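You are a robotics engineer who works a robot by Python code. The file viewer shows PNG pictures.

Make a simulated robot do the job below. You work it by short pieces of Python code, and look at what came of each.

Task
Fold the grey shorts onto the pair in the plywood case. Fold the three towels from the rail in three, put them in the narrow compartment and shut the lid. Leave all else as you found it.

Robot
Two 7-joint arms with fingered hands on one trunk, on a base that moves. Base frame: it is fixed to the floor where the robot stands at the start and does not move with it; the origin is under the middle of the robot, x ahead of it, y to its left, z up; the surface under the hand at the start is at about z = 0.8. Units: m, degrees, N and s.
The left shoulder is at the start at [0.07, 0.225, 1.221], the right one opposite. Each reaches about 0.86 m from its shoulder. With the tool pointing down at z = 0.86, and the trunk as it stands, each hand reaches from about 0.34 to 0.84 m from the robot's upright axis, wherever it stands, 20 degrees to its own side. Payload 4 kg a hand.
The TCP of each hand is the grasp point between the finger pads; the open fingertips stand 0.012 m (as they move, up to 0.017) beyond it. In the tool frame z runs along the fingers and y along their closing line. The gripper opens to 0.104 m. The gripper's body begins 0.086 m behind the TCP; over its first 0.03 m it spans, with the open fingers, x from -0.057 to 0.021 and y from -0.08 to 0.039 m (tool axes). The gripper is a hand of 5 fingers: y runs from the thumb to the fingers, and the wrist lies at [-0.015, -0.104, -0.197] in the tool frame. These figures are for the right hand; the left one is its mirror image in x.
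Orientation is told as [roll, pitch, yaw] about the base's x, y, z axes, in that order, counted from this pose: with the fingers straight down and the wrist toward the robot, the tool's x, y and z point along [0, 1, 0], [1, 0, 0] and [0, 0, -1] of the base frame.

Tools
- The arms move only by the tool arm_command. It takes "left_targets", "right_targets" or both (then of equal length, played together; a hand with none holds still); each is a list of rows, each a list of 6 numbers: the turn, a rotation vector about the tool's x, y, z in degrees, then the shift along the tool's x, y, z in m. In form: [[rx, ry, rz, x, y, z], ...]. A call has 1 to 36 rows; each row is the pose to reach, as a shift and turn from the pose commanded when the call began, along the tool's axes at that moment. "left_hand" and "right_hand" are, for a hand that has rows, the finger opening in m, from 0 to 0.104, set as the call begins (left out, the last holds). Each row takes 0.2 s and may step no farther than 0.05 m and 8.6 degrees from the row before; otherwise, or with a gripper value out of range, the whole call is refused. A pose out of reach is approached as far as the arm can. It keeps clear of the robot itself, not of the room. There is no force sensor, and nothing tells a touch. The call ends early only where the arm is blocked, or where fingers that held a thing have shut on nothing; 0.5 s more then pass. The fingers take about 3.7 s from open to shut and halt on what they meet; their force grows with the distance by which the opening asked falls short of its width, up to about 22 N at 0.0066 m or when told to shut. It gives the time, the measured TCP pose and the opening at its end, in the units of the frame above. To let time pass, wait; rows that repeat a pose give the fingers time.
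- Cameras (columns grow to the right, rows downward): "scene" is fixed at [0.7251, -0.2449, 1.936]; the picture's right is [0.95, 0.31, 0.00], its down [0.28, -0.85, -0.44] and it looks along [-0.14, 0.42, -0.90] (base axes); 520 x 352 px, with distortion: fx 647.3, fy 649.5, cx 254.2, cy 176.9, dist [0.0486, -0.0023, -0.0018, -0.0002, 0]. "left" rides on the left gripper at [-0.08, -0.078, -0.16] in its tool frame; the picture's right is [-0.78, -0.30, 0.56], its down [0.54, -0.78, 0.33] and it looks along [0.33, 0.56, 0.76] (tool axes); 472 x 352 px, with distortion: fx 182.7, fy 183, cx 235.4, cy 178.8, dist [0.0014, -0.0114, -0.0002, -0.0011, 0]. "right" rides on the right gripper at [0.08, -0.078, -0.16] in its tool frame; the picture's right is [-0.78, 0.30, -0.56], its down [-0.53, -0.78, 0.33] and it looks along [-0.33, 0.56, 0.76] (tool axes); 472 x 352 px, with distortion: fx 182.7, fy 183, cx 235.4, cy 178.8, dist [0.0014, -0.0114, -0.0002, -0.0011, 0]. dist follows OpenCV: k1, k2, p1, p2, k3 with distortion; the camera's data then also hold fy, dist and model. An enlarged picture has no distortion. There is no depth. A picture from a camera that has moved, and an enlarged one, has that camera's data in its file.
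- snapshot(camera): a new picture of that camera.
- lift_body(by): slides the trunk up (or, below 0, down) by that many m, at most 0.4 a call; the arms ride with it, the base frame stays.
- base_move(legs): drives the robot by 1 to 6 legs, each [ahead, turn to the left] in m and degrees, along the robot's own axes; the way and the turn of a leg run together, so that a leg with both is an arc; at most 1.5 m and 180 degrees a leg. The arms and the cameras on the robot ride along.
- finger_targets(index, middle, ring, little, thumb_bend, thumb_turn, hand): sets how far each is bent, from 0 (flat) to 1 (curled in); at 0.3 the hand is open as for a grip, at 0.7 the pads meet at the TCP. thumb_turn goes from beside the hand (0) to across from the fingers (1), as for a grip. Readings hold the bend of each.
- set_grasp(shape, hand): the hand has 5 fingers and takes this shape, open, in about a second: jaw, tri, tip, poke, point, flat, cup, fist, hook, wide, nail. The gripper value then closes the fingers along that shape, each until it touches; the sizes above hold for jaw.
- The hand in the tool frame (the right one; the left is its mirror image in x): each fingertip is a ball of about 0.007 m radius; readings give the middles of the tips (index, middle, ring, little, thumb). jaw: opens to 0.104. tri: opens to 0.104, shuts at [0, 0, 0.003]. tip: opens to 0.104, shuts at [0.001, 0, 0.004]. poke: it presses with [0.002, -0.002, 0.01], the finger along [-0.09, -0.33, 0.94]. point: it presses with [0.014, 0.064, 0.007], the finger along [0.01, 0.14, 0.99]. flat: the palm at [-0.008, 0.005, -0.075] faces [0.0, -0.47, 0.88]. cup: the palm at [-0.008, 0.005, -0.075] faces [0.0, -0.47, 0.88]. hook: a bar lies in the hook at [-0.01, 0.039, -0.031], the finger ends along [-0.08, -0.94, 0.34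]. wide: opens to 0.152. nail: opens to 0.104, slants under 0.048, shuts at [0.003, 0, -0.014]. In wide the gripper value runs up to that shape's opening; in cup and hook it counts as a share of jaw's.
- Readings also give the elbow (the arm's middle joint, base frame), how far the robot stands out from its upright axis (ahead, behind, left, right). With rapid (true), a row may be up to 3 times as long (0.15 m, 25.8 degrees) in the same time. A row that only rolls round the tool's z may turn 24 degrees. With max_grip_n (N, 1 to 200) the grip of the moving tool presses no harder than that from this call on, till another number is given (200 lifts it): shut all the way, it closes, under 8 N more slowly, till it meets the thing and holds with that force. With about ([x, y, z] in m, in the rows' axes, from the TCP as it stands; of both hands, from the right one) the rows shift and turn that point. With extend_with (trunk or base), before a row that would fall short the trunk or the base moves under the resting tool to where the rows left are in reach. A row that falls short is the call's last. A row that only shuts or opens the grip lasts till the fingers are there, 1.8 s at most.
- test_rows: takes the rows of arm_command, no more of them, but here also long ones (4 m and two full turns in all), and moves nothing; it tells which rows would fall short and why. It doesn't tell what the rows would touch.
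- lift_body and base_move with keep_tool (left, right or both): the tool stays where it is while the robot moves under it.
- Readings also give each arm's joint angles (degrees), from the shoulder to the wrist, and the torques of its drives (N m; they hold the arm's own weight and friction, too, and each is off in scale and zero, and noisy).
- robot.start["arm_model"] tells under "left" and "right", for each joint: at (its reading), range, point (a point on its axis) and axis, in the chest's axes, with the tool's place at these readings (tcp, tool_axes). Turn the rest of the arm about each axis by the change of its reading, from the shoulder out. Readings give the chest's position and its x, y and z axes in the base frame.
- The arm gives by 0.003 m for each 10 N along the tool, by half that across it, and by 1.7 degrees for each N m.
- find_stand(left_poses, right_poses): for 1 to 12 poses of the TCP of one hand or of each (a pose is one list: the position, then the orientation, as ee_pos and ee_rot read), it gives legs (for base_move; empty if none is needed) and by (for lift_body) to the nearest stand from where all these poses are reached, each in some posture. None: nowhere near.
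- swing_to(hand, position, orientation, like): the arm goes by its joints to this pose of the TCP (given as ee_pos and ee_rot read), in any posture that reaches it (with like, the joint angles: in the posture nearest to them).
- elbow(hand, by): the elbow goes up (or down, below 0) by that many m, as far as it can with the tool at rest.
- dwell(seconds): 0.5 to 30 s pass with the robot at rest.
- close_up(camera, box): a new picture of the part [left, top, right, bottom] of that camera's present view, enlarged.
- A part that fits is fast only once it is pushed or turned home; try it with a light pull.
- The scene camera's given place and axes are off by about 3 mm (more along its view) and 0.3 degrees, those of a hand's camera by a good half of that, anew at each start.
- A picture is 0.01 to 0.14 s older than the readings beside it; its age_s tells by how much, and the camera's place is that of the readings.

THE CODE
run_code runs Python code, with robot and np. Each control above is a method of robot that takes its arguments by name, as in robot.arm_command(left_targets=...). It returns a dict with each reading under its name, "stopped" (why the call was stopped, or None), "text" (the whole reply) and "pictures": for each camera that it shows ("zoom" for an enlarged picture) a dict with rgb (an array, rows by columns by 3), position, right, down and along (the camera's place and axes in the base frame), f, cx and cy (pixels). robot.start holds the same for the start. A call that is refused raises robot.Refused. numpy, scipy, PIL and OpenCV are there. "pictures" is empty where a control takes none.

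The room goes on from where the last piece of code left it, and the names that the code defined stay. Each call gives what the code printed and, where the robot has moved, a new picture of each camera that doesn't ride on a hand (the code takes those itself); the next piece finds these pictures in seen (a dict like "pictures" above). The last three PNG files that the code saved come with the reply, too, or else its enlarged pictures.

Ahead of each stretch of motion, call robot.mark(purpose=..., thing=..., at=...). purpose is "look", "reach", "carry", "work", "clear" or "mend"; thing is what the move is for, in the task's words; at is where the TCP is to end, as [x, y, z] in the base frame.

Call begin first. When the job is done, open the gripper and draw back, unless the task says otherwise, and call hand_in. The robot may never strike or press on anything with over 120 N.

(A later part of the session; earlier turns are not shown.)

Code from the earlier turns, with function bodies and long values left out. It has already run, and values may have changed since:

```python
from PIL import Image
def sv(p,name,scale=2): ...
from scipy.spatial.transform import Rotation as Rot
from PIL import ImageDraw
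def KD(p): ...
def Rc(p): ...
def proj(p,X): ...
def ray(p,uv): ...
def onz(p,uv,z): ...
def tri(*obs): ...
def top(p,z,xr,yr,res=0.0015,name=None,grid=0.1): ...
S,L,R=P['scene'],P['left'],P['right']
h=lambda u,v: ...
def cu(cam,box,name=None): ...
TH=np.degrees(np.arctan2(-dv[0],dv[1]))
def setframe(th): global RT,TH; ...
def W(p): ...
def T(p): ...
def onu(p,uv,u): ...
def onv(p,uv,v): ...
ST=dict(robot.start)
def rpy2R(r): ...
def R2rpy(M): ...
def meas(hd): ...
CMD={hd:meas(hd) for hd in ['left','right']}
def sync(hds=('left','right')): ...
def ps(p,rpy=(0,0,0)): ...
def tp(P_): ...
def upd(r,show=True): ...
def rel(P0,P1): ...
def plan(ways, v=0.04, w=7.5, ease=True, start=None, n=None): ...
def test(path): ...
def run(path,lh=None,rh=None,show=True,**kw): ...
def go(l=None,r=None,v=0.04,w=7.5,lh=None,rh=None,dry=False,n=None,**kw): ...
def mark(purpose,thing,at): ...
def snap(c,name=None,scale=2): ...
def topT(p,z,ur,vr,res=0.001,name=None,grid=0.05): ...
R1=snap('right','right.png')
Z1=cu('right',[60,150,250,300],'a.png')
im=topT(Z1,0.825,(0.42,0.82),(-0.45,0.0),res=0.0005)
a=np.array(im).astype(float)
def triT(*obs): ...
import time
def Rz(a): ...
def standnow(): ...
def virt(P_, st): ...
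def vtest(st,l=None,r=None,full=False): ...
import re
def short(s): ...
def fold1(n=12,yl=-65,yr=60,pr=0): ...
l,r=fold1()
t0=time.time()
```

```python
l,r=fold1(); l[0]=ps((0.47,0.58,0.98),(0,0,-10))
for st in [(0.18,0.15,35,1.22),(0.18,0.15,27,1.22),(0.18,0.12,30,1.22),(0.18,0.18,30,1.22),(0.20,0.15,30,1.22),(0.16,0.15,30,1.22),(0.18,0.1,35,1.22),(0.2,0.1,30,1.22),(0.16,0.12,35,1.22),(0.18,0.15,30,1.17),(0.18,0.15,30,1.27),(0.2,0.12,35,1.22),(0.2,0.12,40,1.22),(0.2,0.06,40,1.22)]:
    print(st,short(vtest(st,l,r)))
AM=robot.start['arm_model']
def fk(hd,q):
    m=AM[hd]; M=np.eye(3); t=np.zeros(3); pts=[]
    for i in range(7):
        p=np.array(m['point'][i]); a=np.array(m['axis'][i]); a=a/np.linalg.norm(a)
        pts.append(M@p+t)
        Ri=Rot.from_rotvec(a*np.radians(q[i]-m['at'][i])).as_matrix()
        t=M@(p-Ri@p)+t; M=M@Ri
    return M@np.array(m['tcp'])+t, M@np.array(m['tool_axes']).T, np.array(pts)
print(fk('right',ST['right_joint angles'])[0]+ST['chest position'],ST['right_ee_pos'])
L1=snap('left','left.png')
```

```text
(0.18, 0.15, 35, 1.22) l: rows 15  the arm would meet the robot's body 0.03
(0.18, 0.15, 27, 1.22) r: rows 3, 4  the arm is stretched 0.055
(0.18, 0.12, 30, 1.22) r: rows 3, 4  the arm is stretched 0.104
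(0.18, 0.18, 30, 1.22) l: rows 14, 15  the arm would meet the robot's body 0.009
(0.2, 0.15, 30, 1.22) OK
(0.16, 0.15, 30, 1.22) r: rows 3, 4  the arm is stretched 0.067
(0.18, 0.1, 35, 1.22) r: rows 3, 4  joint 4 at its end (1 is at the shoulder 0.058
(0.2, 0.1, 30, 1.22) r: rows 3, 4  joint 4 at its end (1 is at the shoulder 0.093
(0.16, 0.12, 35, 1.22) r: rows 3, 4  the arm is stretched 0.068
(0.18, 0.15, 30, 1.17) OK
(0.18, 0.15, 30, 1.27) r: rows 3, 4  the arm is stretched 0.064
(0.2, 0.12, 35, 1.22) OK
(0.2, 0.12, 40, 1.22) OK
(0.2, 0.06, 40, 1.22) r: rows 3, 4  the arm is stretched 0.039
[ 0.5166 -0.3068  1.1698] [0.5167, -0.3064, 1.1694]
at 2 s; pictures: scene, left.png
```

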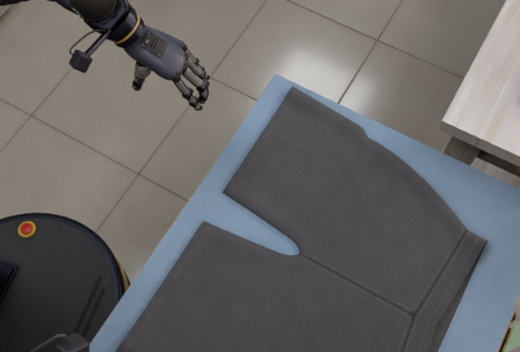

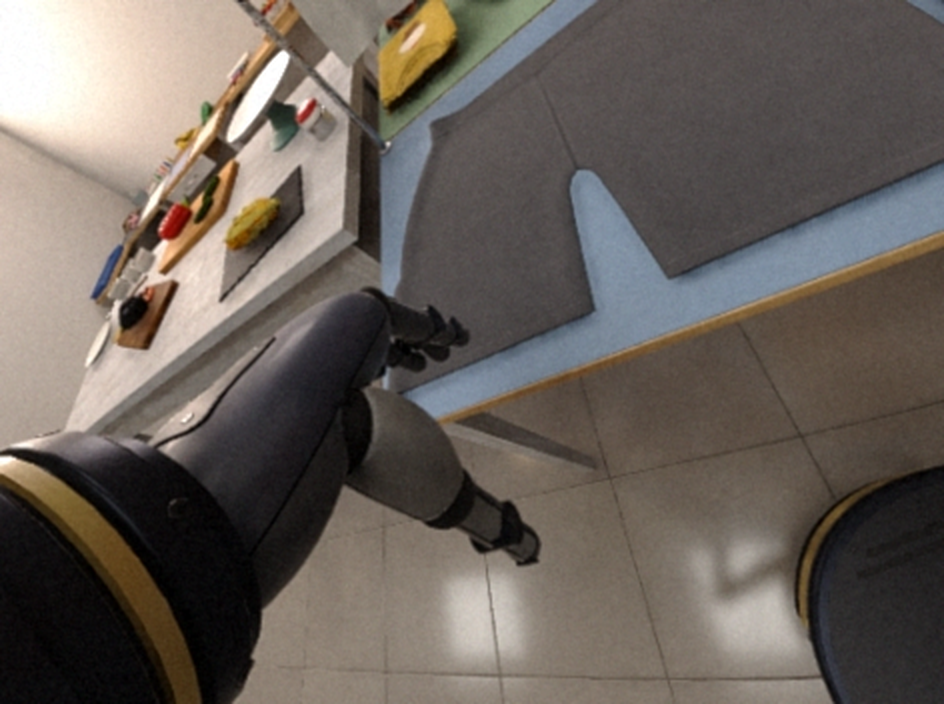

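```python
za=cu('scene',[200,60,380,200],'a.png'); zb=cu('scene',[360,150,520,290],'b.png'); zc=cu('scene',[170,160,330,280],'c.png')
S0=snap('scene')
mark('reach','grey shorts',(0.80,0.17,1.17))
r=upd(robot.base_move(legs=[[0,21.8],[0.242,0]])); sync(); print(standnow(), r['stands out'])
```

```text
t 5.8 stopped None base [0.2326, 0.0922, 21.3] chest z 1.2208
  left [0.3525 0.614  0.9716] [ 0.   0.1 33.5] open 0.1037 q [-8.5, 47.8, 14.6, 143.8, 43.1, -92.9, 29.8] elb [-0.01  0.57  1.  ]
  right [0.8089 0.1704 1.1694] [ -0.1   0.1 -18.6] open 0.1037 q [105.4, 53.8, -82.2, 110.4, 67.8, -115.2, 97.7] elb [ 0.7  -0.11  1.28]
(np.float64(0.2078837178139868), np.float64(0.1392406545080664), np.float64(33.49138975344867), 1.2208) [0.57, 0.27, 0.55, 0.55]
at 6 s; pictures: scene, a.png, b.png, c.png
```

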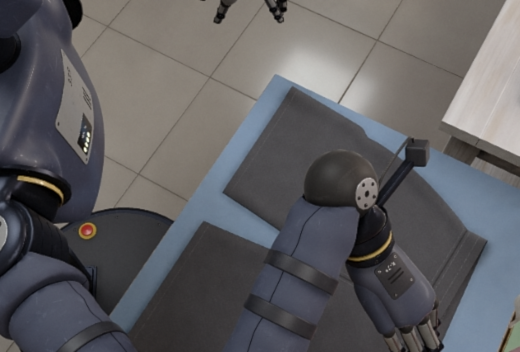

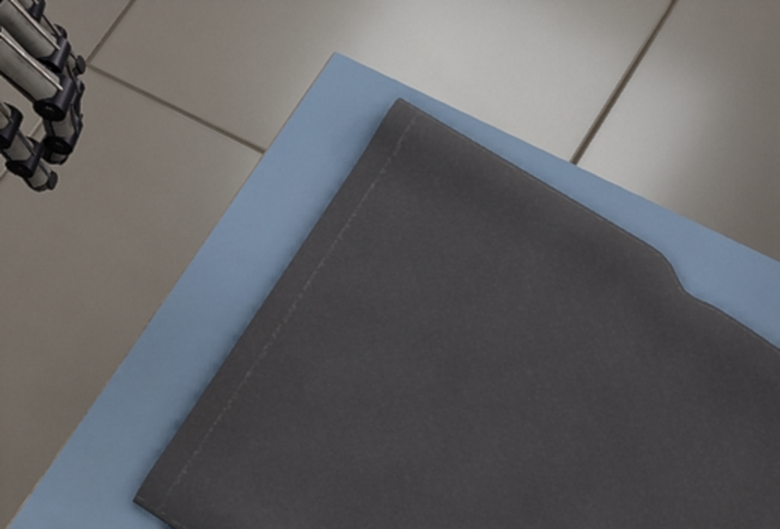

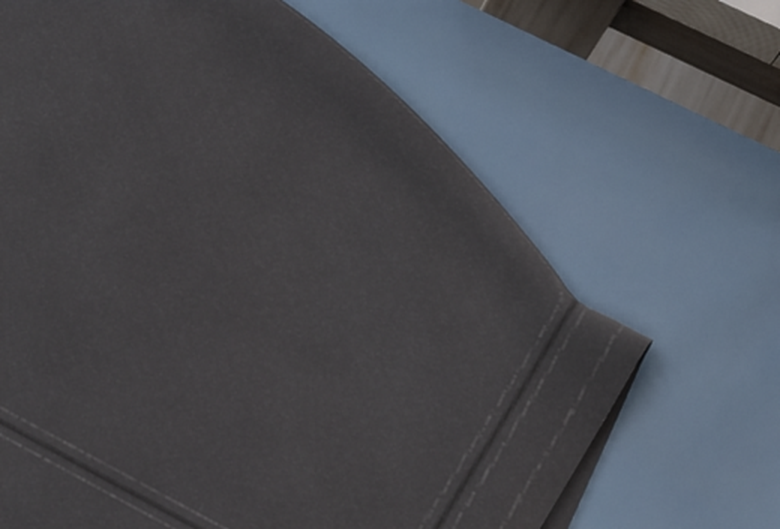

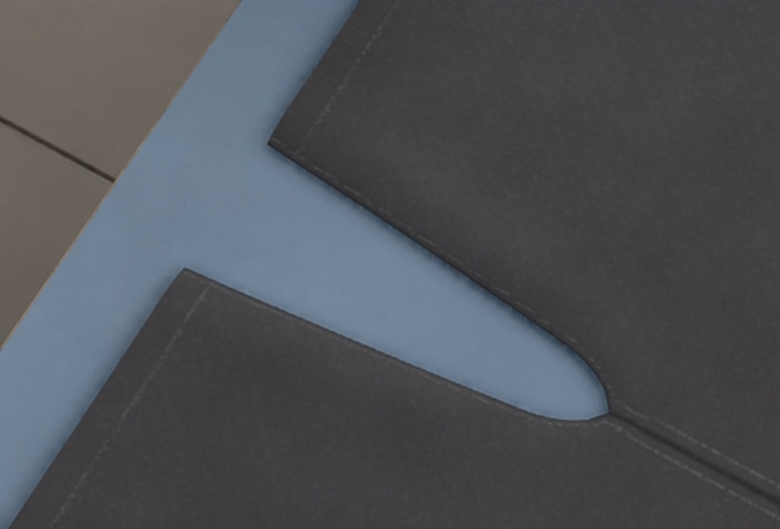

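```python
L2=snap('left','left.png'); R2=snap('right','right.png')
g=lambda u,v,s=1.5:((u+.5)/s-.5,(v+.5)/s-.5)
LM={'tcorner':T(onz(za,[g(335,53)],0.8))[0],'hemLo':T(onz(za,[g(400,97)],0.804))[0],'hemLi':T(onz(zc,[g(268,143)],0.804))[0],'hemRi':T(onz(zc,[g(184,268)],0.804))[0],'crotch':T(onz(zc,[g(610,413)],0.804))[0],'wband':T(onz(zb,[g(577,301)],0.815))[0],'notch':T(onz(za,[g(685,291)],0.804))[0]}
print(LM)
a=topT(L2,0.803,(0.35,1.05),(0.0,0.7),res=0.001); b=topT(S0,0.803,(0.35,1.05),(0.0,0.7),res=0.001); c=topT(R2,0.803,(0.35,1.05),(0.0,0.7),res=0.001)
Image.fromarray(np.hstack([np.array(x) for x in (b,a,c)])).save('a.png')
```

```text
{'tcorner': array([0.3937, 0.6276, 0.8   ]), 'hemLo': array([0.4403, 0.6177, 0.804 ]), 'hemLi': array([0.4423, 0.3349, 0.804 ]), 'hemRi': array([0.4423, 0.2669, 0.804 ]), 'crotch': array([0.6299, 0.3016, 0.804 ]), 'wband': array([0.8758, 0.4957, 0.815 ]), 'notch': array([0.6296, 0.5865, 0.804 ])}
at 6 s; pictures: left.png, right.png
```

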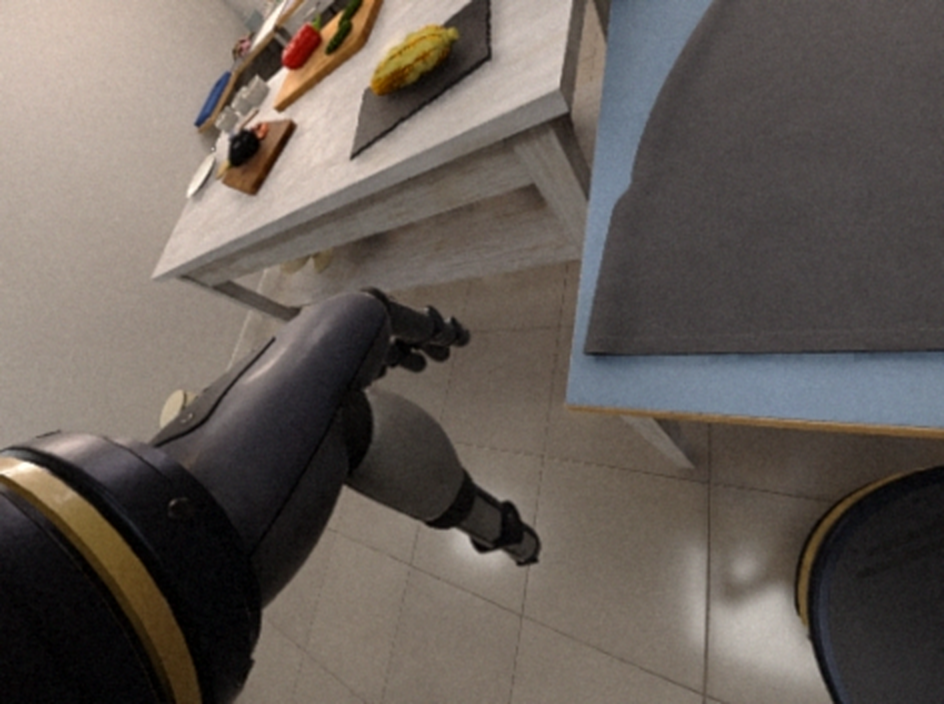

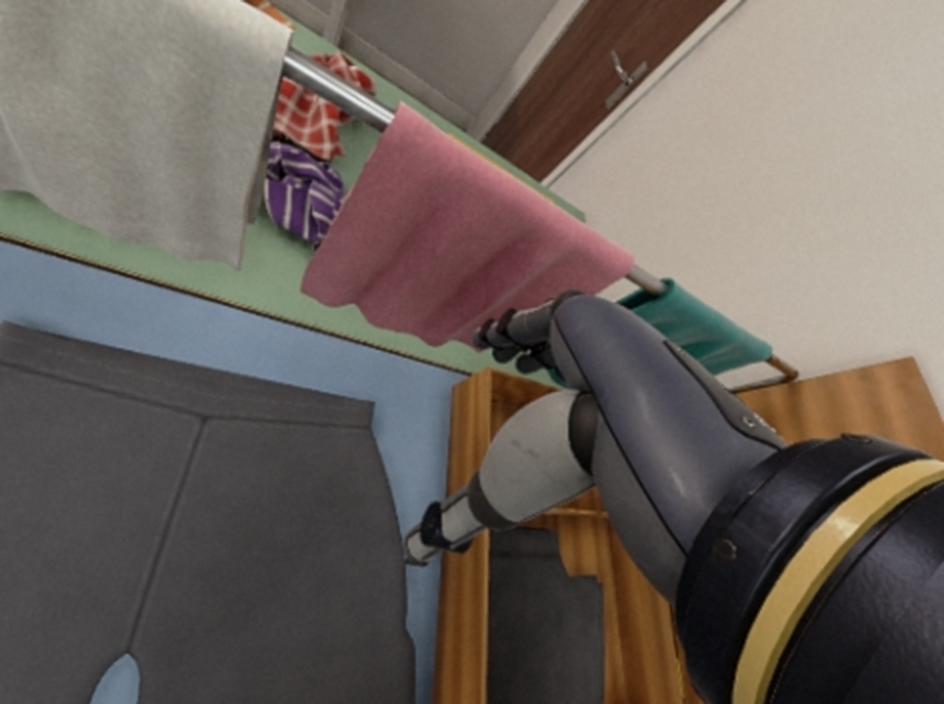

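```python
print('L2',T(onz(L2,[h(567,402)],0.8)),T(onz(L2,[h(584,352),h(630,184)],0.804)))
print('R2',T(onz(R2,[h(129,653),h(205,417),h(407,632)],0.804)),T(onz(R2,[h(491,368)],0.907)))
print('pink BR',triT((R2,h(440,345)),(R1,h(49,84))))
print('lid top far',onu(R2,[h(913,356)],0.983))
Z4=cu('right',[0,0,200,160],'a.png'); Z5=cu('right',[140,30,410,215],'b.png')
print('lid edge pts R1',onu(R1,[h(427,189),h(584,0)],0.983))
for u in [0.99,1.0,1.01]:
    print(u,onu(R2,[h(290,64),h(392,120),h(630,272),h(662,287),h(772,361),h(795,375)],u).round(3).tolist())
print(onu(R,[h(850,5),h(870,38)],1.0), onu(R1,[h(480,2),h(530,30)],1.0))
```

```text
L2 [[0.4061 0.6363 0.8   ]] [[0.4553 0.6233 0.804 ]
 [0.6444 0.592  0.804 ]]
R2 [[0.6393 0.3003 0.804 ]
 [0.868  0.301  0.804 ]
 [0.6343 0.0136 0.804 ]] [[ 0.9877 -0.0403  0.907 ]]
pink BR (array([1.0286, 0.0271, 0.8798]), [array([ 3.3, -3. ]), array([-3.1,  5.8])])
lid top far [[ 0.983  -0.4533  1.2984]]
lid edge pts R1 [[ 0.983  -0.4264  0.9071]
 [ 0.983  -0.4564  1.2248]]
0.99 [[0.99, 0.297, 1.174], [0.99, 0.238, 1.178], [0.99, -0.009, 1.174], [0.99, -0.056, 1.178], [0.99, -0.344, 1.173], [0.99, -0.429, 1.173]]
1.0 [[1.0, 0.299, 1.167], [1.0, 0.237, 1.171], [1.0, -0.021, 1.167], [1.0, -0.07, 1.172], [1.0, -0.37, 1.166], [1.0, -0.46, 1.166]]
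1.01 [[1.01, 0.3, 1.161], [1.01, 0.235, 1.164], [1.01, -0.034, 1.16], [1.01, -0.085, 1.165], [1.01, -0.397, 1.159], [1.01, -0.49, 1.159]]
[[ 1.     -0.0302  1.1701]
 [ 1.     -0.0645  1.1705]] [[ 1.     -0.3588  1.1638]
 [ 1.     -0.4332  1.1674]]
at 6 s; pictures: a.png, b.png
```

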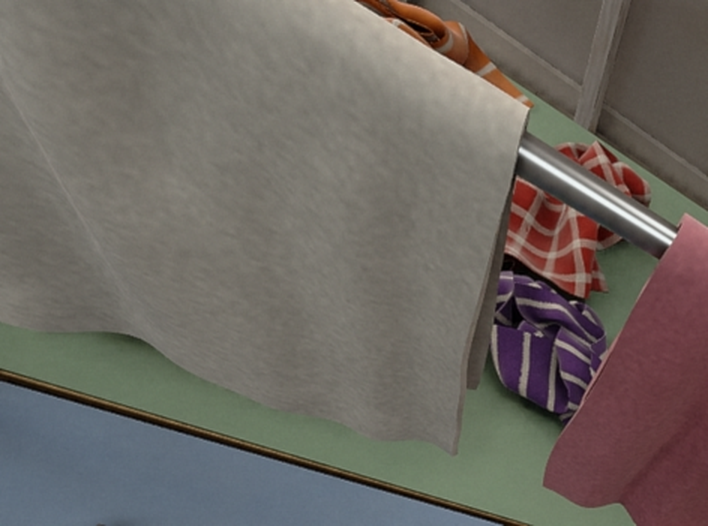

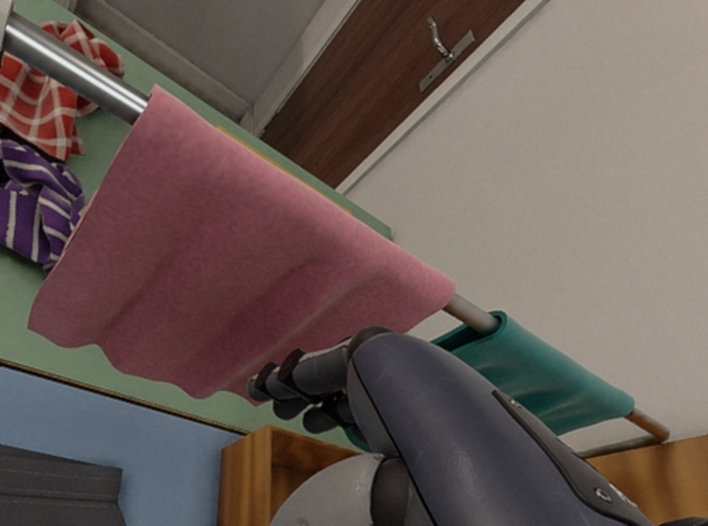

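```python
def ltest(l=None,r=None): return short(vtest(standnow(),l,r))
def fold1(n=12,yl=-62,yr=55):
    l=[ps((0.44,0.61,0.94),(0,0,-15)),ps((0.482,0.595,0.87),(0,0,yl))];r=[ps((0.82,0.36,1.02),(0,0,20)),ps((0.845,0.495,0.87),(0,0,yr))]
    for a in np.linspace(0,np.pi,n+1):
        l.append(ps((0.485,0.304+0.29*np.cos(a),0.815+0.19*np.sin(a)),(0,0,yl)))
        r.append(ps((0.845,0.304+0.19*np.cos(a),0.812+0.13*np.sin(a)),(0,0,yr)))
    return l,r
for yl,yr in [(-62,55),(-62,60),(-62,45),(-75,55),(-50,55)]:
    print(yl,yr,ltest(*fold1(12,yl,yr)))
```

```text
-62 55 OK
-62 60 OK
-62 45 OK
-75 55 OK
-50 55 l: rows 14, 15  the arm would meet the robot's body 0.042
at 6 s; pictures: scene
```

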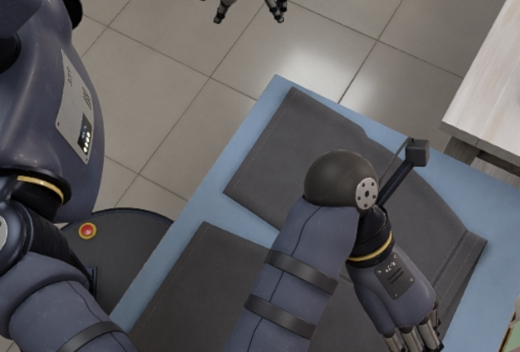

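```python
mark('reach','grey shorts',(0.485,0.595,0.85))
r=go(l=[ps((0.44,0.61,0.93),(0,0,-20)),ps((0.485,0.595,0.85),(0,0,-70))],r=[ps((0.82,0.37,1.0),(0,0,22)),ps((0.848,0.495,0.86),(0,0,57))],lh=0.045,rh=0.045)
print(r['left_fingertips'],r['right_fingertips'],r['left_joint torques'],r['right_joint torques'])
L3=snap('left','left.png'); R3=snap('right','right.png')
```

```text
t 9.3 stopped None base [0.2326, 0.0922, 21.3] chest z 1.2201
  left [0.4843 0.5944 0.8505] [  0.2  -0.2 -70. ] open 0.0445 q [32.4, 37.9, -28.9, 87.0, 83.4, -93.9, -78.1] elb [0.17 0.62 1.  ]
  right [0.8472 0.4948 0.8611] [-0.2 -0.2 57.2] open 0.0445 q [75.9, 12.3, -94.5, 47.8, 71.9, -39.5, 20.2] elb [0.68 0.12 1.14]
[[-0.0061, 0.0292, 0.0038], [0.0103, 0.0299, 0.0037], [0.0272, 0.0298, -0.0001], [0.043, 0.0318, -0.0122], [-0.0001, -0.0296, 0.0034]] [[0.0056, 0.0294, 0.004], [-0.0106, 0.029, 0.0028], [-0.0272, 0.0297, 0.0005], [-0.0428, 0.0315, -0.0116], [-0.0001, -0.0313, 0.0035]] [11.85, 4.2, 5.92, 5.21, 0.75, 0.25, -0.06] [19.44, -0.63, 4.92, 1.47, -0.28, 1.07, 0.15]
at 9 s; pictures: scene, left.png, right.png
```

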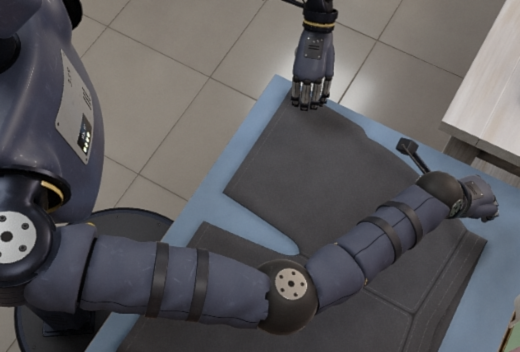

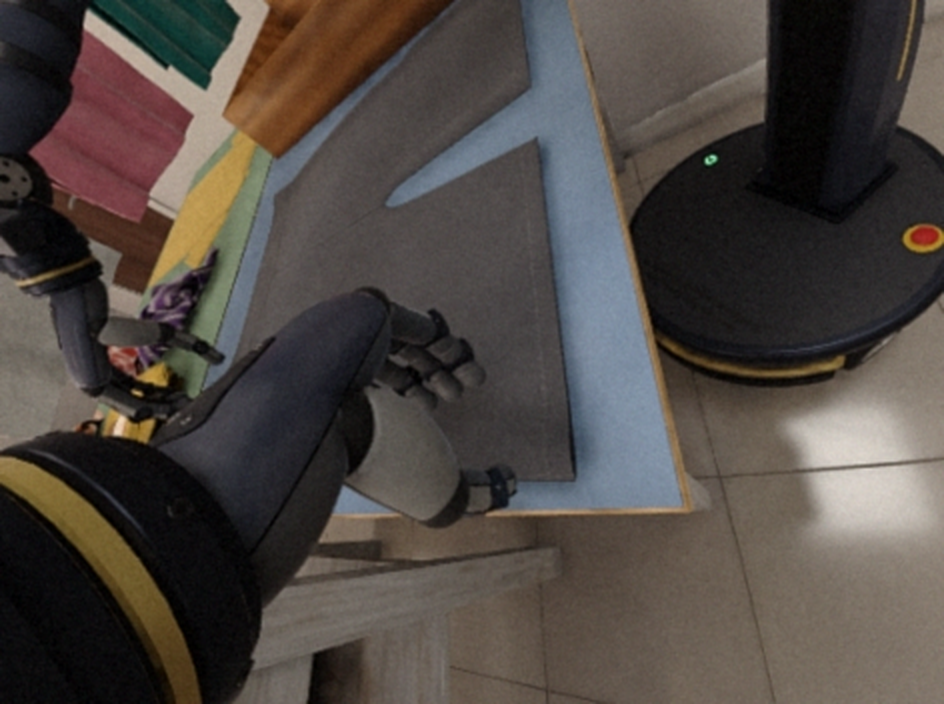

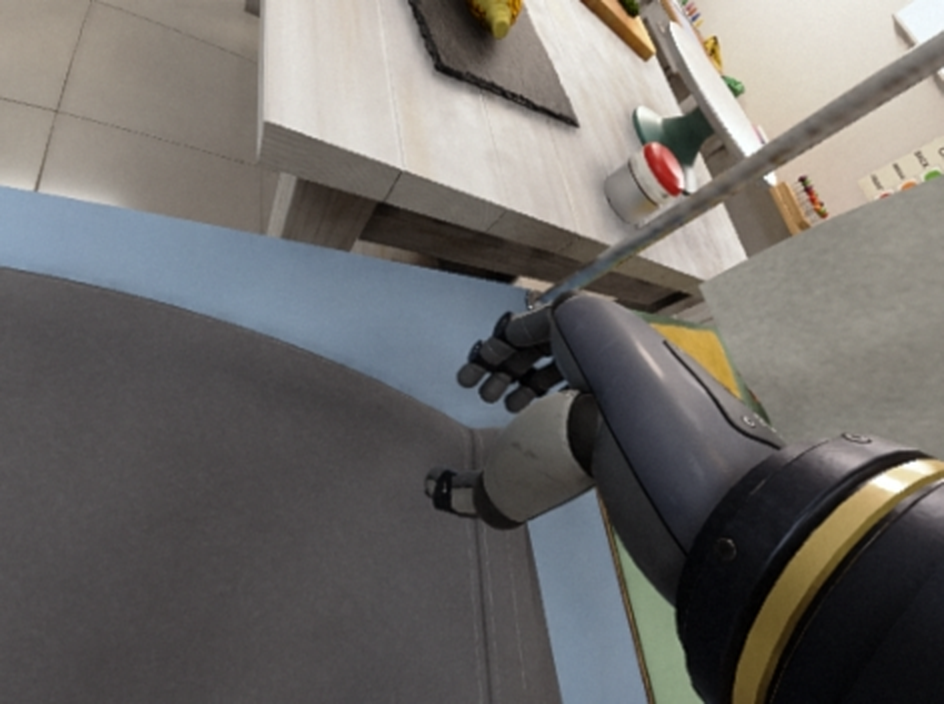

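```python
print('tcorner',triT((L2,h(568,402)),(L3,h(686,508))))
print('hem',triT((L2,h(584,352)),(L3,h(574,480))))
print('crotch',triT((R2,h(129,653)),(L3,h(387,206))))
print('hemLi',T(onz(L3,[h(537,138),h(531,90)],0.804)))
print('wband',T(onz(R3,[h(470,428)],0.812)),T(onz(R3,[h(470,428)],0.82)))
def tips(hd,pose=None):
    P_=pose or meas(hd); return P_[0]+np.array(ST[hd+'_fingertips'])@P_[1].T
def overlay(p,pts,name,scale=2,col=(255,0,0),im=None):
    if im is None:
        im=Image.fromarray(p['rgb'].astype(np.uint8)); im=im.resize((int(im.width*scale),int(im.height*scale)),Image.LANCZOS)
    d=ImageDraw.Draw(im)
    for u,v in (proj(p,pts)+.5)*scale-.5: d.ellipse([u-3,v-3,u+3,v+3],outline=col)
    if name: im.save(name)
    return im
for hd,nm,zz in (('left','a.png',0.803),('right','b.png',0.806)):
    z=cu(hd,[160,130,340,290]); t=tips(hd); t2=t.copy(); t2[:,2]=zz
    im=overlay(z,t,None); overlay(z,t2,nm,col=(0,255,0),im=im); print(hd,T(t).round(3))
    globals()['Z'+hd]=z
```

```text
tcorner (array([0.4038, 0.6355, 0.801 ]), [array([-0.4,  1.1]), array([-2.7, -0.7])])
hem (array([0.4517, 0.6209, 0.8105]), [array([-0. ,  0.6]), array([-1.1, -0. ])])
crotch (array([0.6387, 0.3009, 0.7995]), [array([-0.1, -0.2]), array([ 0.1, -0.2])])
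hemLi [[0.4488 0.3417 0.804 ]
 [0.4485 0.2744 0.804 ]]
wband [[0.8862 0.5003 0.812 ]] [[0.8804 0.4993 0.82  ]]
left [[0.489 0.565 0.847]
 [0.504 0.57  0.847]
 [0.52  0.576 0.851]
 [0.536 0.579 0.863]
 [0.474 0.622 0.847]]
right [[0.858 0.523 0.857]
 [0.872 0.513 0.858]
 [0.886 0.505 0.861]
 [0.9   0.498 0.873]
 [0.83  0.468 0.857]]
at 9 s; pictures: a.png, b.png
```

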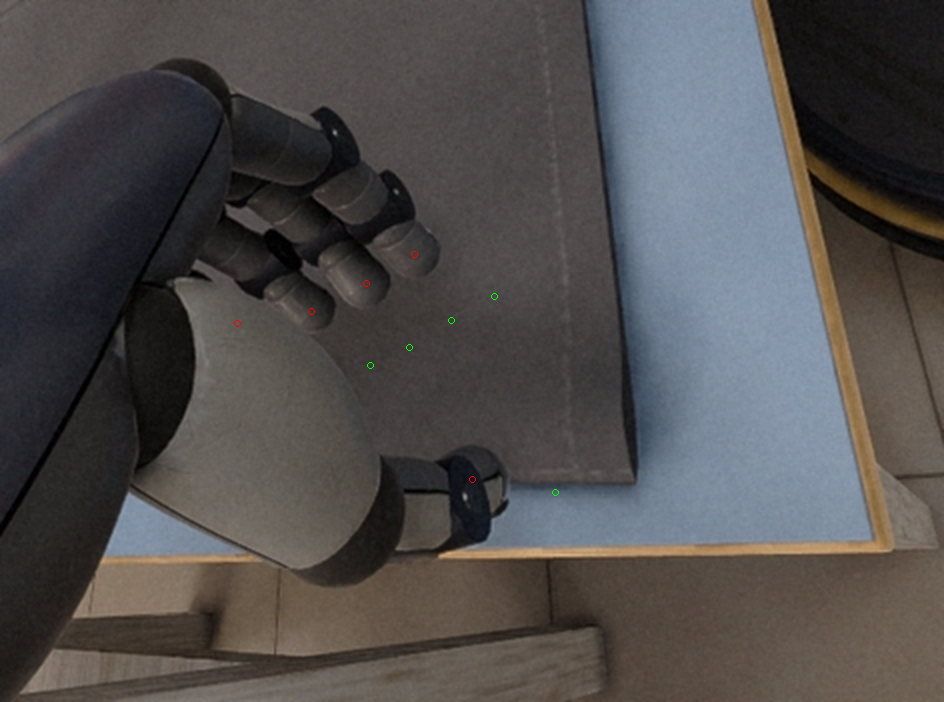

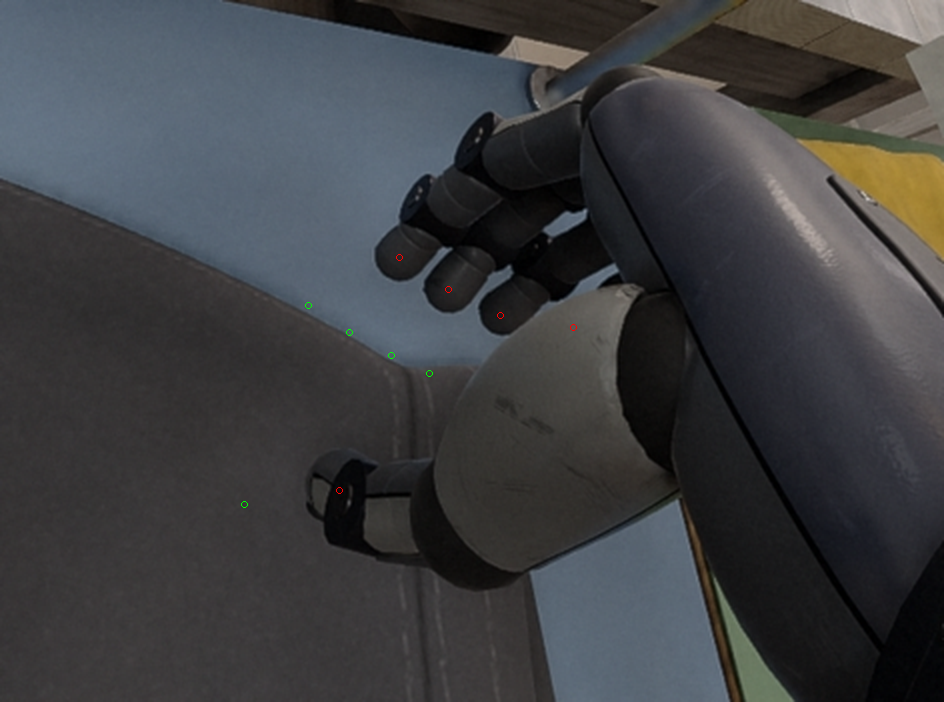

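```python
r=go(l=[ps((0.485,0.597,0.825),(0,0,-70)),ps((0.485,0.597,0.811),(0,0,-70))],r=[ps((0.849,0.497,0.828),(0,0,57)),ps((0.849,0.497,0.811),(0,0,57))],v=[0.02,0.008])
def info():
    for hd in ['left','right']:
        print(hd,'tips z',tips(hd)[:,2].round(4),'bend',ST[hd+'_bend'],'tq',ST[hd+'_joint torques'],'dz',(meas(hd)[0]-CMD[hd][0]).round(4))
info()
def both(box=(160,130,340,290),name='a.png'):
    a=cu('left',box); b=cu('right',box)
    Image.fromarray(np.hstack([a['rgb'],b['rgb']]).astype(np.uint8)).resize((int(2*a['rgb'].shape[1]*1.4),int(a['rgb'].shape[0]*1.4)),Image.LANCZOS).save(name)
    return a,b
_=both()
```

```text
t 10.7 stopped None base [0.2326, 0.0922, 21.3] chest z 1.2202
  left [0.4845 0.5968 0.8132] [  0.4  -0.3 -69.9] open 0.0442 q [30.6, 36.5, -29.9, 82.3, 81.6, -90.8, -82.9] elb [0.17 0.61 1.  ]
  right [0.8483 0.4968 0.8137] [-0.2 -0.3 57.1] open 0.0445 q [70.7, 7.7, -92.8, 37.7, 73.2, -35.1, 13.8] elb [0.66 0.14 1.11]
left tips z [0.8095 0.8097 0.8136 0.8259 0.8096] bend [0.53, 0.53, 0.52, 0.53, 0.54, 1.0] tq [9.87, 4.01, 4.6, 4.04, 0.17, 0.13, -0.08] dz [-0.0005 -0.0001  0.0022]
right tips z [0.8098 0.8111 0.8135 0.8256 0.8114] bend [0.53, 0.53, 0.52, 0.53, 0.54, 1.0] tq [17.76, -1.48, 3.43, 1.18, -0.13, 0.62, 0.0] dz [-0.0007 -0.0001  0.0027]
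at 11 s; pictures: scene, a.png
```

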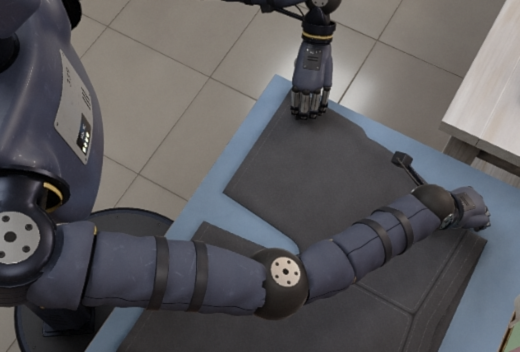

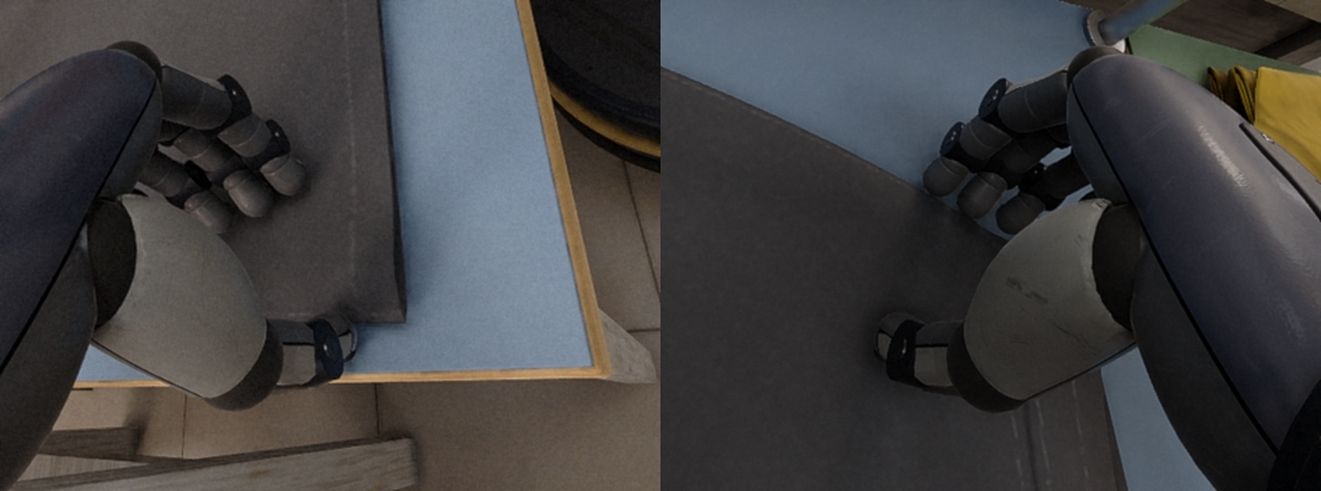

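```python
def sh(hd,d=(0,0,0),t=(0,0,0),base=None):
    p,M=base or CMD[hd]; return p+W(d)+M@np.array(t,float),M
def hold(path,k):
    return {hd:x+[x[-1]]*k for hd,x in path.items()}
mark('work','grey shorts',(0.488,0.59,0.811))
path=hold(plan({'left':[sh('left',t=(0,0.008,0))],'right':[sh('right',t=(0,-0.008,0))]},n=8,ease=False),2)
r=run(path,lh=0.0,rh=0.0); info(); _=both()
```

```text
t 13.2 stopped None base [0.2326, 0.0922, 21.3] chest z 1.2212
  left [0.487  0.5885 0.8131] [  0.4  -0.2 -69.9] open 0.0 q [30.3, 35.9, -30.3, 83.1, 81.0, -90.3, -81.9] elb [0.17 0.6  0.99]
  right [0.8431 0.4898 0.8135] [-0.2 -0.2 57.1] open 0.0 q [71.4, 9.9, -95.5, 42.1, 72.1, -34.6, 18.1] elb [0.67 0.13 1.12]
left tips z [0.81   0.81   0.8127 0.8249 0.8125] bend [0.69, 0.71, 0.71, 0.71, 0.7, 1.0] tq [10.43, 4.74, 4.44, 3.87, 0.21, 0.1, -0.04] dz [-0.0009 -0.0008  0.0021]
right tips z [0.8106 0.8102 0.8135 0.8258 0.8102] bend [0.71, 0.72, 0.72, 0.72, 0.66, 1.0] tq [17.46, -0.11, 3.56, 0.82, -0.47, 0.98, 0.04] dz [-0.0016 -0.0002  0.0025]
at 13 s; pictures: scene, a.png
```

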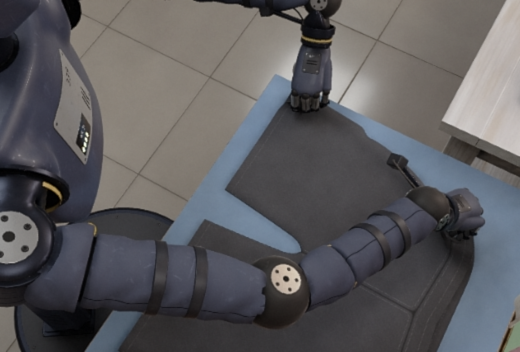

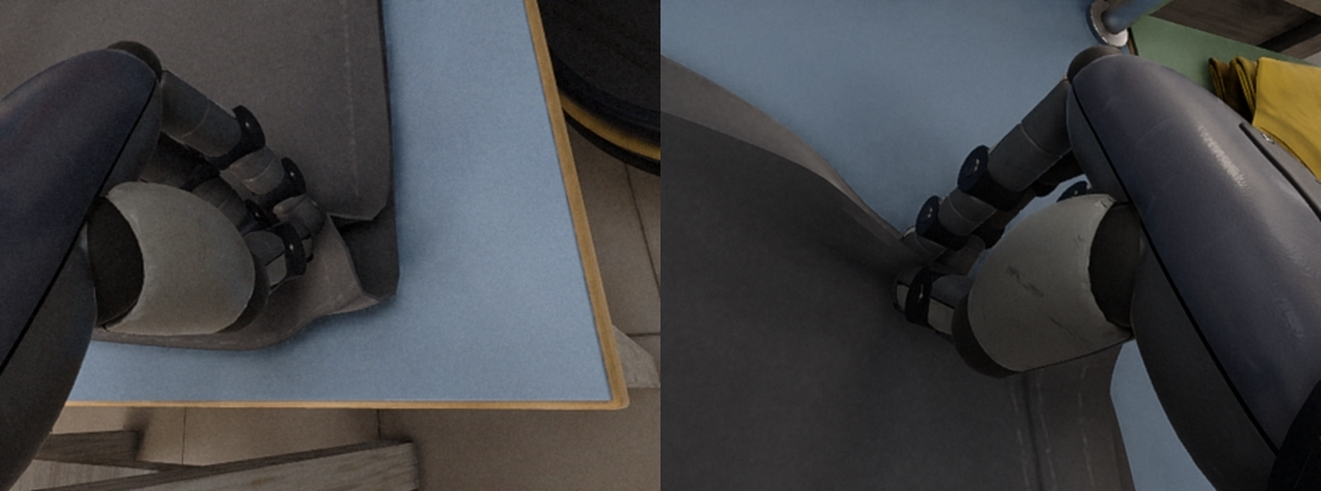

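```python
def arc1(a,pr=0,pl=0):
    a=np.radians(a)
    rl=0.286-0.014*min(1,a/1.0); rr=0.187-0.012*min(1,a/1.0)
    return ps((0.488,0.303+rl*np.cos(a),0.813+0.185*np.sin(a)+0.014*a/np.pi),(0,pl,-70)),ps((0.843,0.303+rr*np.cos(a),0.813+0.125*np.sin(a)+0.012*a/np.pi),(0,pr,57))
mark('work','grey shorts',(0.488,0.03,0.827))
A=[arc1(a) for a in (10,25,45)]
r=go(l=[a[0] for a in A],r=[a[1] for a in A],v=0.025)
L4=snap('left','left.png'); R4=snap('right','right.png')
```

```text
t 15.6 stopped None base [0.2326, 0.0922, 21.3] chest z 1.2208
  left [0.4877 0.4966 0.9481] [  0.3  -0.1 -69.9] open 0.001 q [35.8, 35.4, -29.4, 108.7, 85.3, -98.1, -52.8] elb [0.19 0.62 1.01]
  right [0.8418 0.4284 0.9055] [-0.1  0.  57.1] open 0.0 q [81.0, 27.8, -96.4, 71.1, 67.8, -43.7, 29.9] elb [0.71 0.04 1.17]
at 16 s; pictures: scene, left.png, right.png
```

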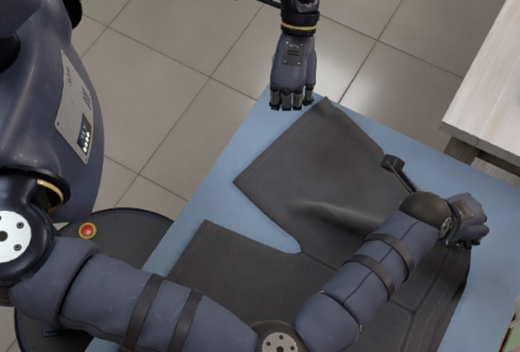

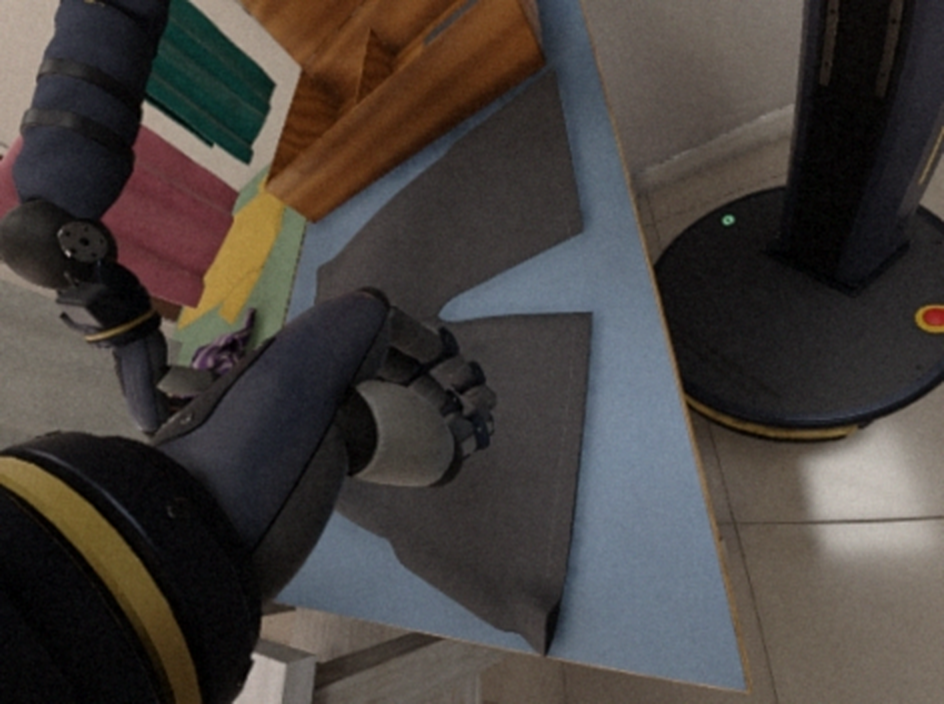

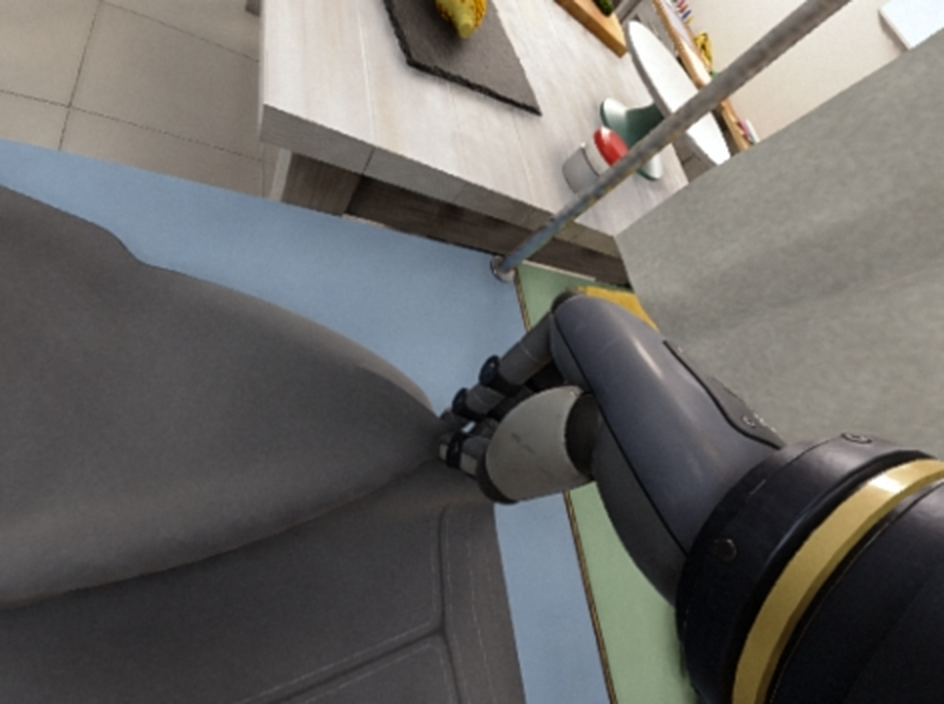

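```python
za=cu('right',[190,180,280,260],'a.png'); zb=cu('left',[220,250,340,345],'b.png'); zc=cu('scene',[220,70,420,230],'c.png')
print(ST['left_fingertips'],ST['left_bend']); print(ST['right_fingertips'],ST['right_bend'])
```

```text
[[-0.0064, 0.0117, 0.0052], [0.011, 0.0013, 0.0025], [0.0264, 0.0039, 0.0013], [0.043, 0.0059, -0.0116], [-0.0011, 0.0002, -0.0004]] [0.66, 0.72, 0.71, 0.71, 0.74, 1.0]
[[0.0063, 0.0004, 0.0029], [-0.0128, -0.0008, 0.0025], [-0.0279, -0.0013, 0.0001], [-0.0432, 0.0015, -0.0121], [0.0013, -0.0122, 0.0028]] [0.71, 0.72, 0.72, 0.72, 0.67, 1.0]
at 16 s; pictures: a.png, b.png, c.png
```

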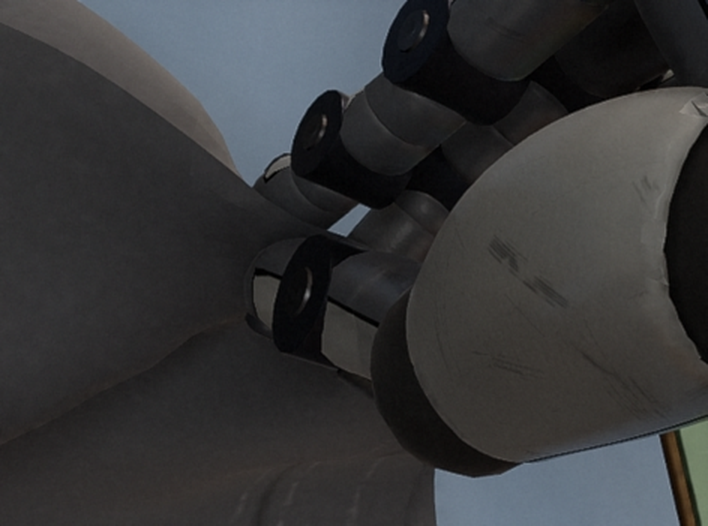

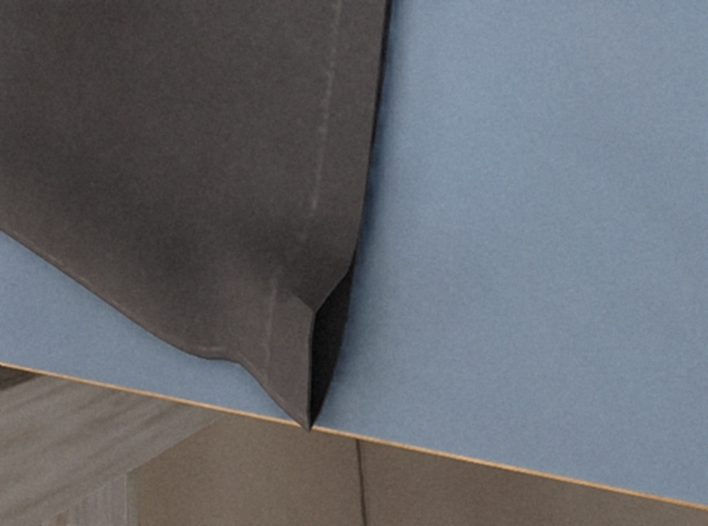

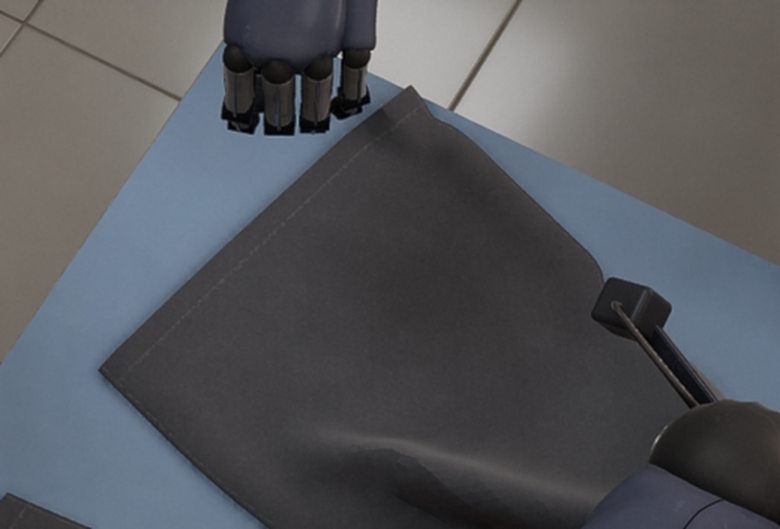

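```python
OFF=np.array([0.009,0.005,0])
def so(p):
    q=dict(p); q['position']=p['position']+W(OFF); return q
print('tip',triT((zb,g(310,430)),(so(zc),g(412,87))))
print('kink',triT((zb,g(240,362)),(so(zc),g(432,110))))
for z in (0.803,0.81):
    print(z,T(onz(zb,[g(310,430),g(240,362),g(190,355),g(100,297),g(0,232),g(355,260),g(390,0),g(315,315)],z))[:,:2].round(3).tolist())
    print(z,T(onz(so(zc),[g(412,87),g(432,110),g(455,122),g(520,185),g(600,265),g(100,370)],z))[:,:2].round(3).tolist())
print(T(onz(zb,[g(0,365),g(700,508)],0.8)))
topT(so(zc),0.805,(0.4,0.75),(0.3,0.68),res=0.0005,name='a.png')
```

```text
tip (array([0.5237, 0.6332, 0.8084]), [array([ 0.8, -1.8]), array([ 0.6, -0.6])])
kink (array([0.5425, 0.6212, 0.8117]), [array([-0.7,  1.3]), array([-0.4,  0.2])])
0.803 [[0.527, 0.635], [0.547, 0.623], [0.563, 0.623], [0.595, 0.612], [0.637, 0.598], [0.509, 0.595], [0.491, 0.529], [0.522, 0.609]]
0.803 [[0.522, 0.636], [0.541, 0.627], [0.557, 0.627], [0.612, 0.606], [0.678, 0.581], [0.456, 0.37]]
0.81 [[0.523, 0.633], [0.543, 0.621], [0.559, 0.621], [0.59, 0.611], [0.631, 0.596], [0.506, 0.594], [0.488, 0.529], [0.519, 0.608]]
0.81 [[0.524, 0.631], [0.542, 0.623], [0.559, 0.622], [0.613, 0.602], [0.679, 0.577], [0.458, 0.367]]
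[[0.6374 0.6354 0.8   ]
 [0.4344 0.6365 0.8   ]]
at 16 s; pictures: a.png
```

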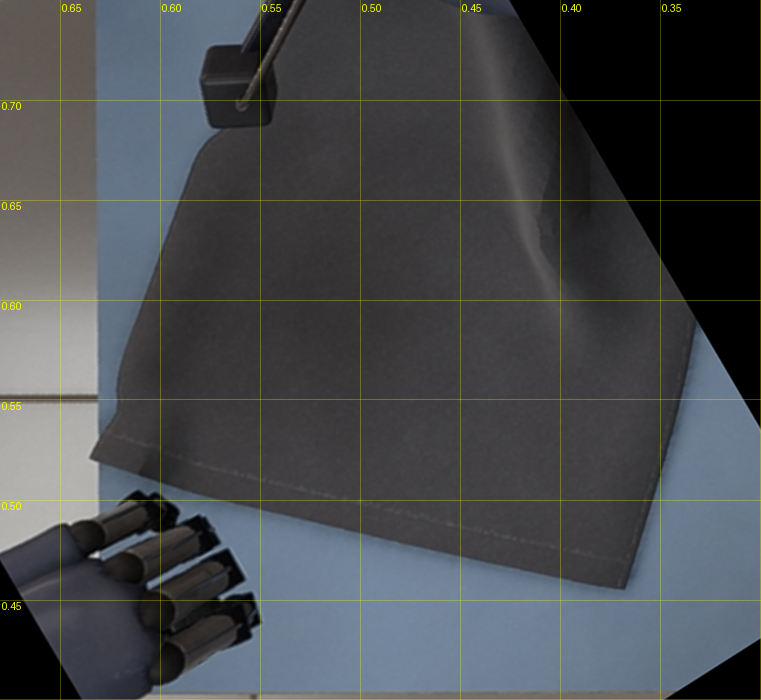

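```python
mark('mend','grey shorts',(0.556,0.598,0.811))
o=(0,-2.5,-85)
r=go(l=[ps((0.545,0.585,0.88),(0,-2,-82)),ps((0.556,0.598,0.83),o),ps((0.556,0.598,0.811),o)],v=[0.022,0.018,0.007],lh=0.064)
info(); _=cu('left',(160,130,340,290),'a.png')
```

```text
t 18.8 stopped None base [0.2326, 0.0922, 21.3] chest z 1.2209
  left [0.5556 0.5975 0.8124] [ -0.1  -2.5 -85.1] open 0.0646 q [47.3, 23.5, -38.5, 55.8, 80.6, -98.5, -101.5] elb [0.27 0.6  1.02]
  right [0.8418 0.4284 0.9054] [-0.1  0.1 57.1] open 0.0 q [81.0, 27.7, -96.4, 70.9, 67.9, -43.8, 29.8] elb [0.71 0.04 1.17]
left tips z [0.8101 0.8097 0.8146 0.8267 0.8069] bend [0.45, 0.46, 0.45, 0.45, 0.45, 0.99] tq [15.42, 1.27, 4.12, 4.79, 0.61, 0.1, -0.06] dz [-0.0005 -0.0004  0.0014]
right tips z [0.9025 0.9029 0.9054 0.9176 0.9026] bend [0.71, 0.72, 0.72, 0.72, 0.67, 1.0] tq [18.31, -0.54, 7.15, 1.1, -0.33, 0.93, 0.07] dz [-0.0012  0.0001  0.001 ]
at 19 s; pictures: scene, a.png
```

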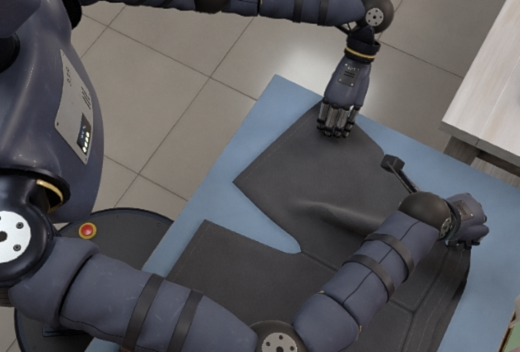

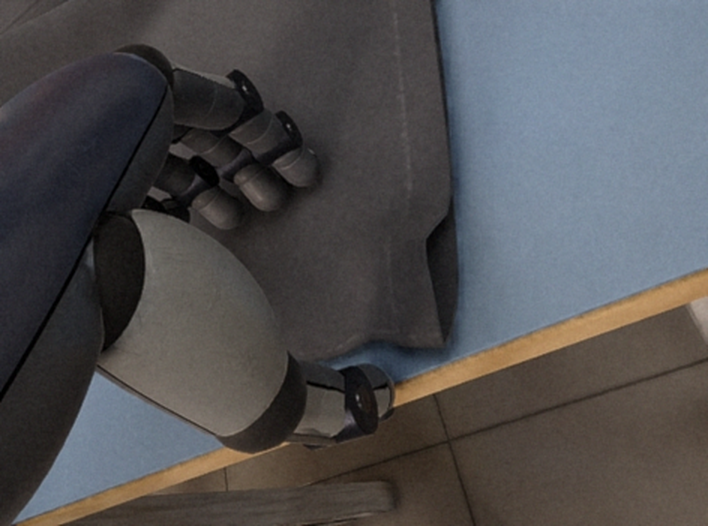

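```python
path=hold(plan({'left':[sh('left',d=(0,0,-0.0005),t=(0,0.012,0))]},n=11,ease=False),3)
r=run(path,lh=0.0); info(); print(ST['left_fingertips']); _=cu('left',(180,150,300,270),'a.png')
```

```text
t 22.1 stopped None base [0.2326, 0.0922, 21.3] chest z 1.2208
  left [0.5574 0.585  0.8136] [  0.1  -2.5 -85.1] open 0.0037 q [46.3, 23.3, -38.5, 58.5, 80.5, -98.0, -99.5] elb [0.27 0.59 1.02]
  right [0.8416 0.4282 0.9055] [-0.1  0.  57.1] open 0.0 q [81.0, 27.7, -96.4, 70.9, 67.9, -43.8, 29.8] elb [0.71 0.04 1.17]
left tips z [0.8111 0.8104 0.8134 0.8266 0.8115] bend [0.72, 0.72, 0.72, 0.72, 0.58, 1.0] tq [13.35, 2.59, 3.08, 3.76, -0.04, -0.14, -0.03] dz [ 0.0002 -0.0011  0.0026]
right tips z [0.9026 0.903  0.9054 0.9177 0.9027] bend [0.71, 0.72, 0.72, 0.72, 0.67, 1.0] tq [18.69, -0.08, 7.25, 0.95, -0.43, 0.85, 0.06] dz [-0.0015 -0.0001  0.0011]
[[-0.0061, -0.0024, 0.0024], [0.0077, -0.0024, 0.0031], [0.0273, 0.0003, 0.0003], [0.0429, 0.0014, -0.0129], [0.0001, -0.0177, 0.0013]]
at 22 s; pictures: scene, a.png
```

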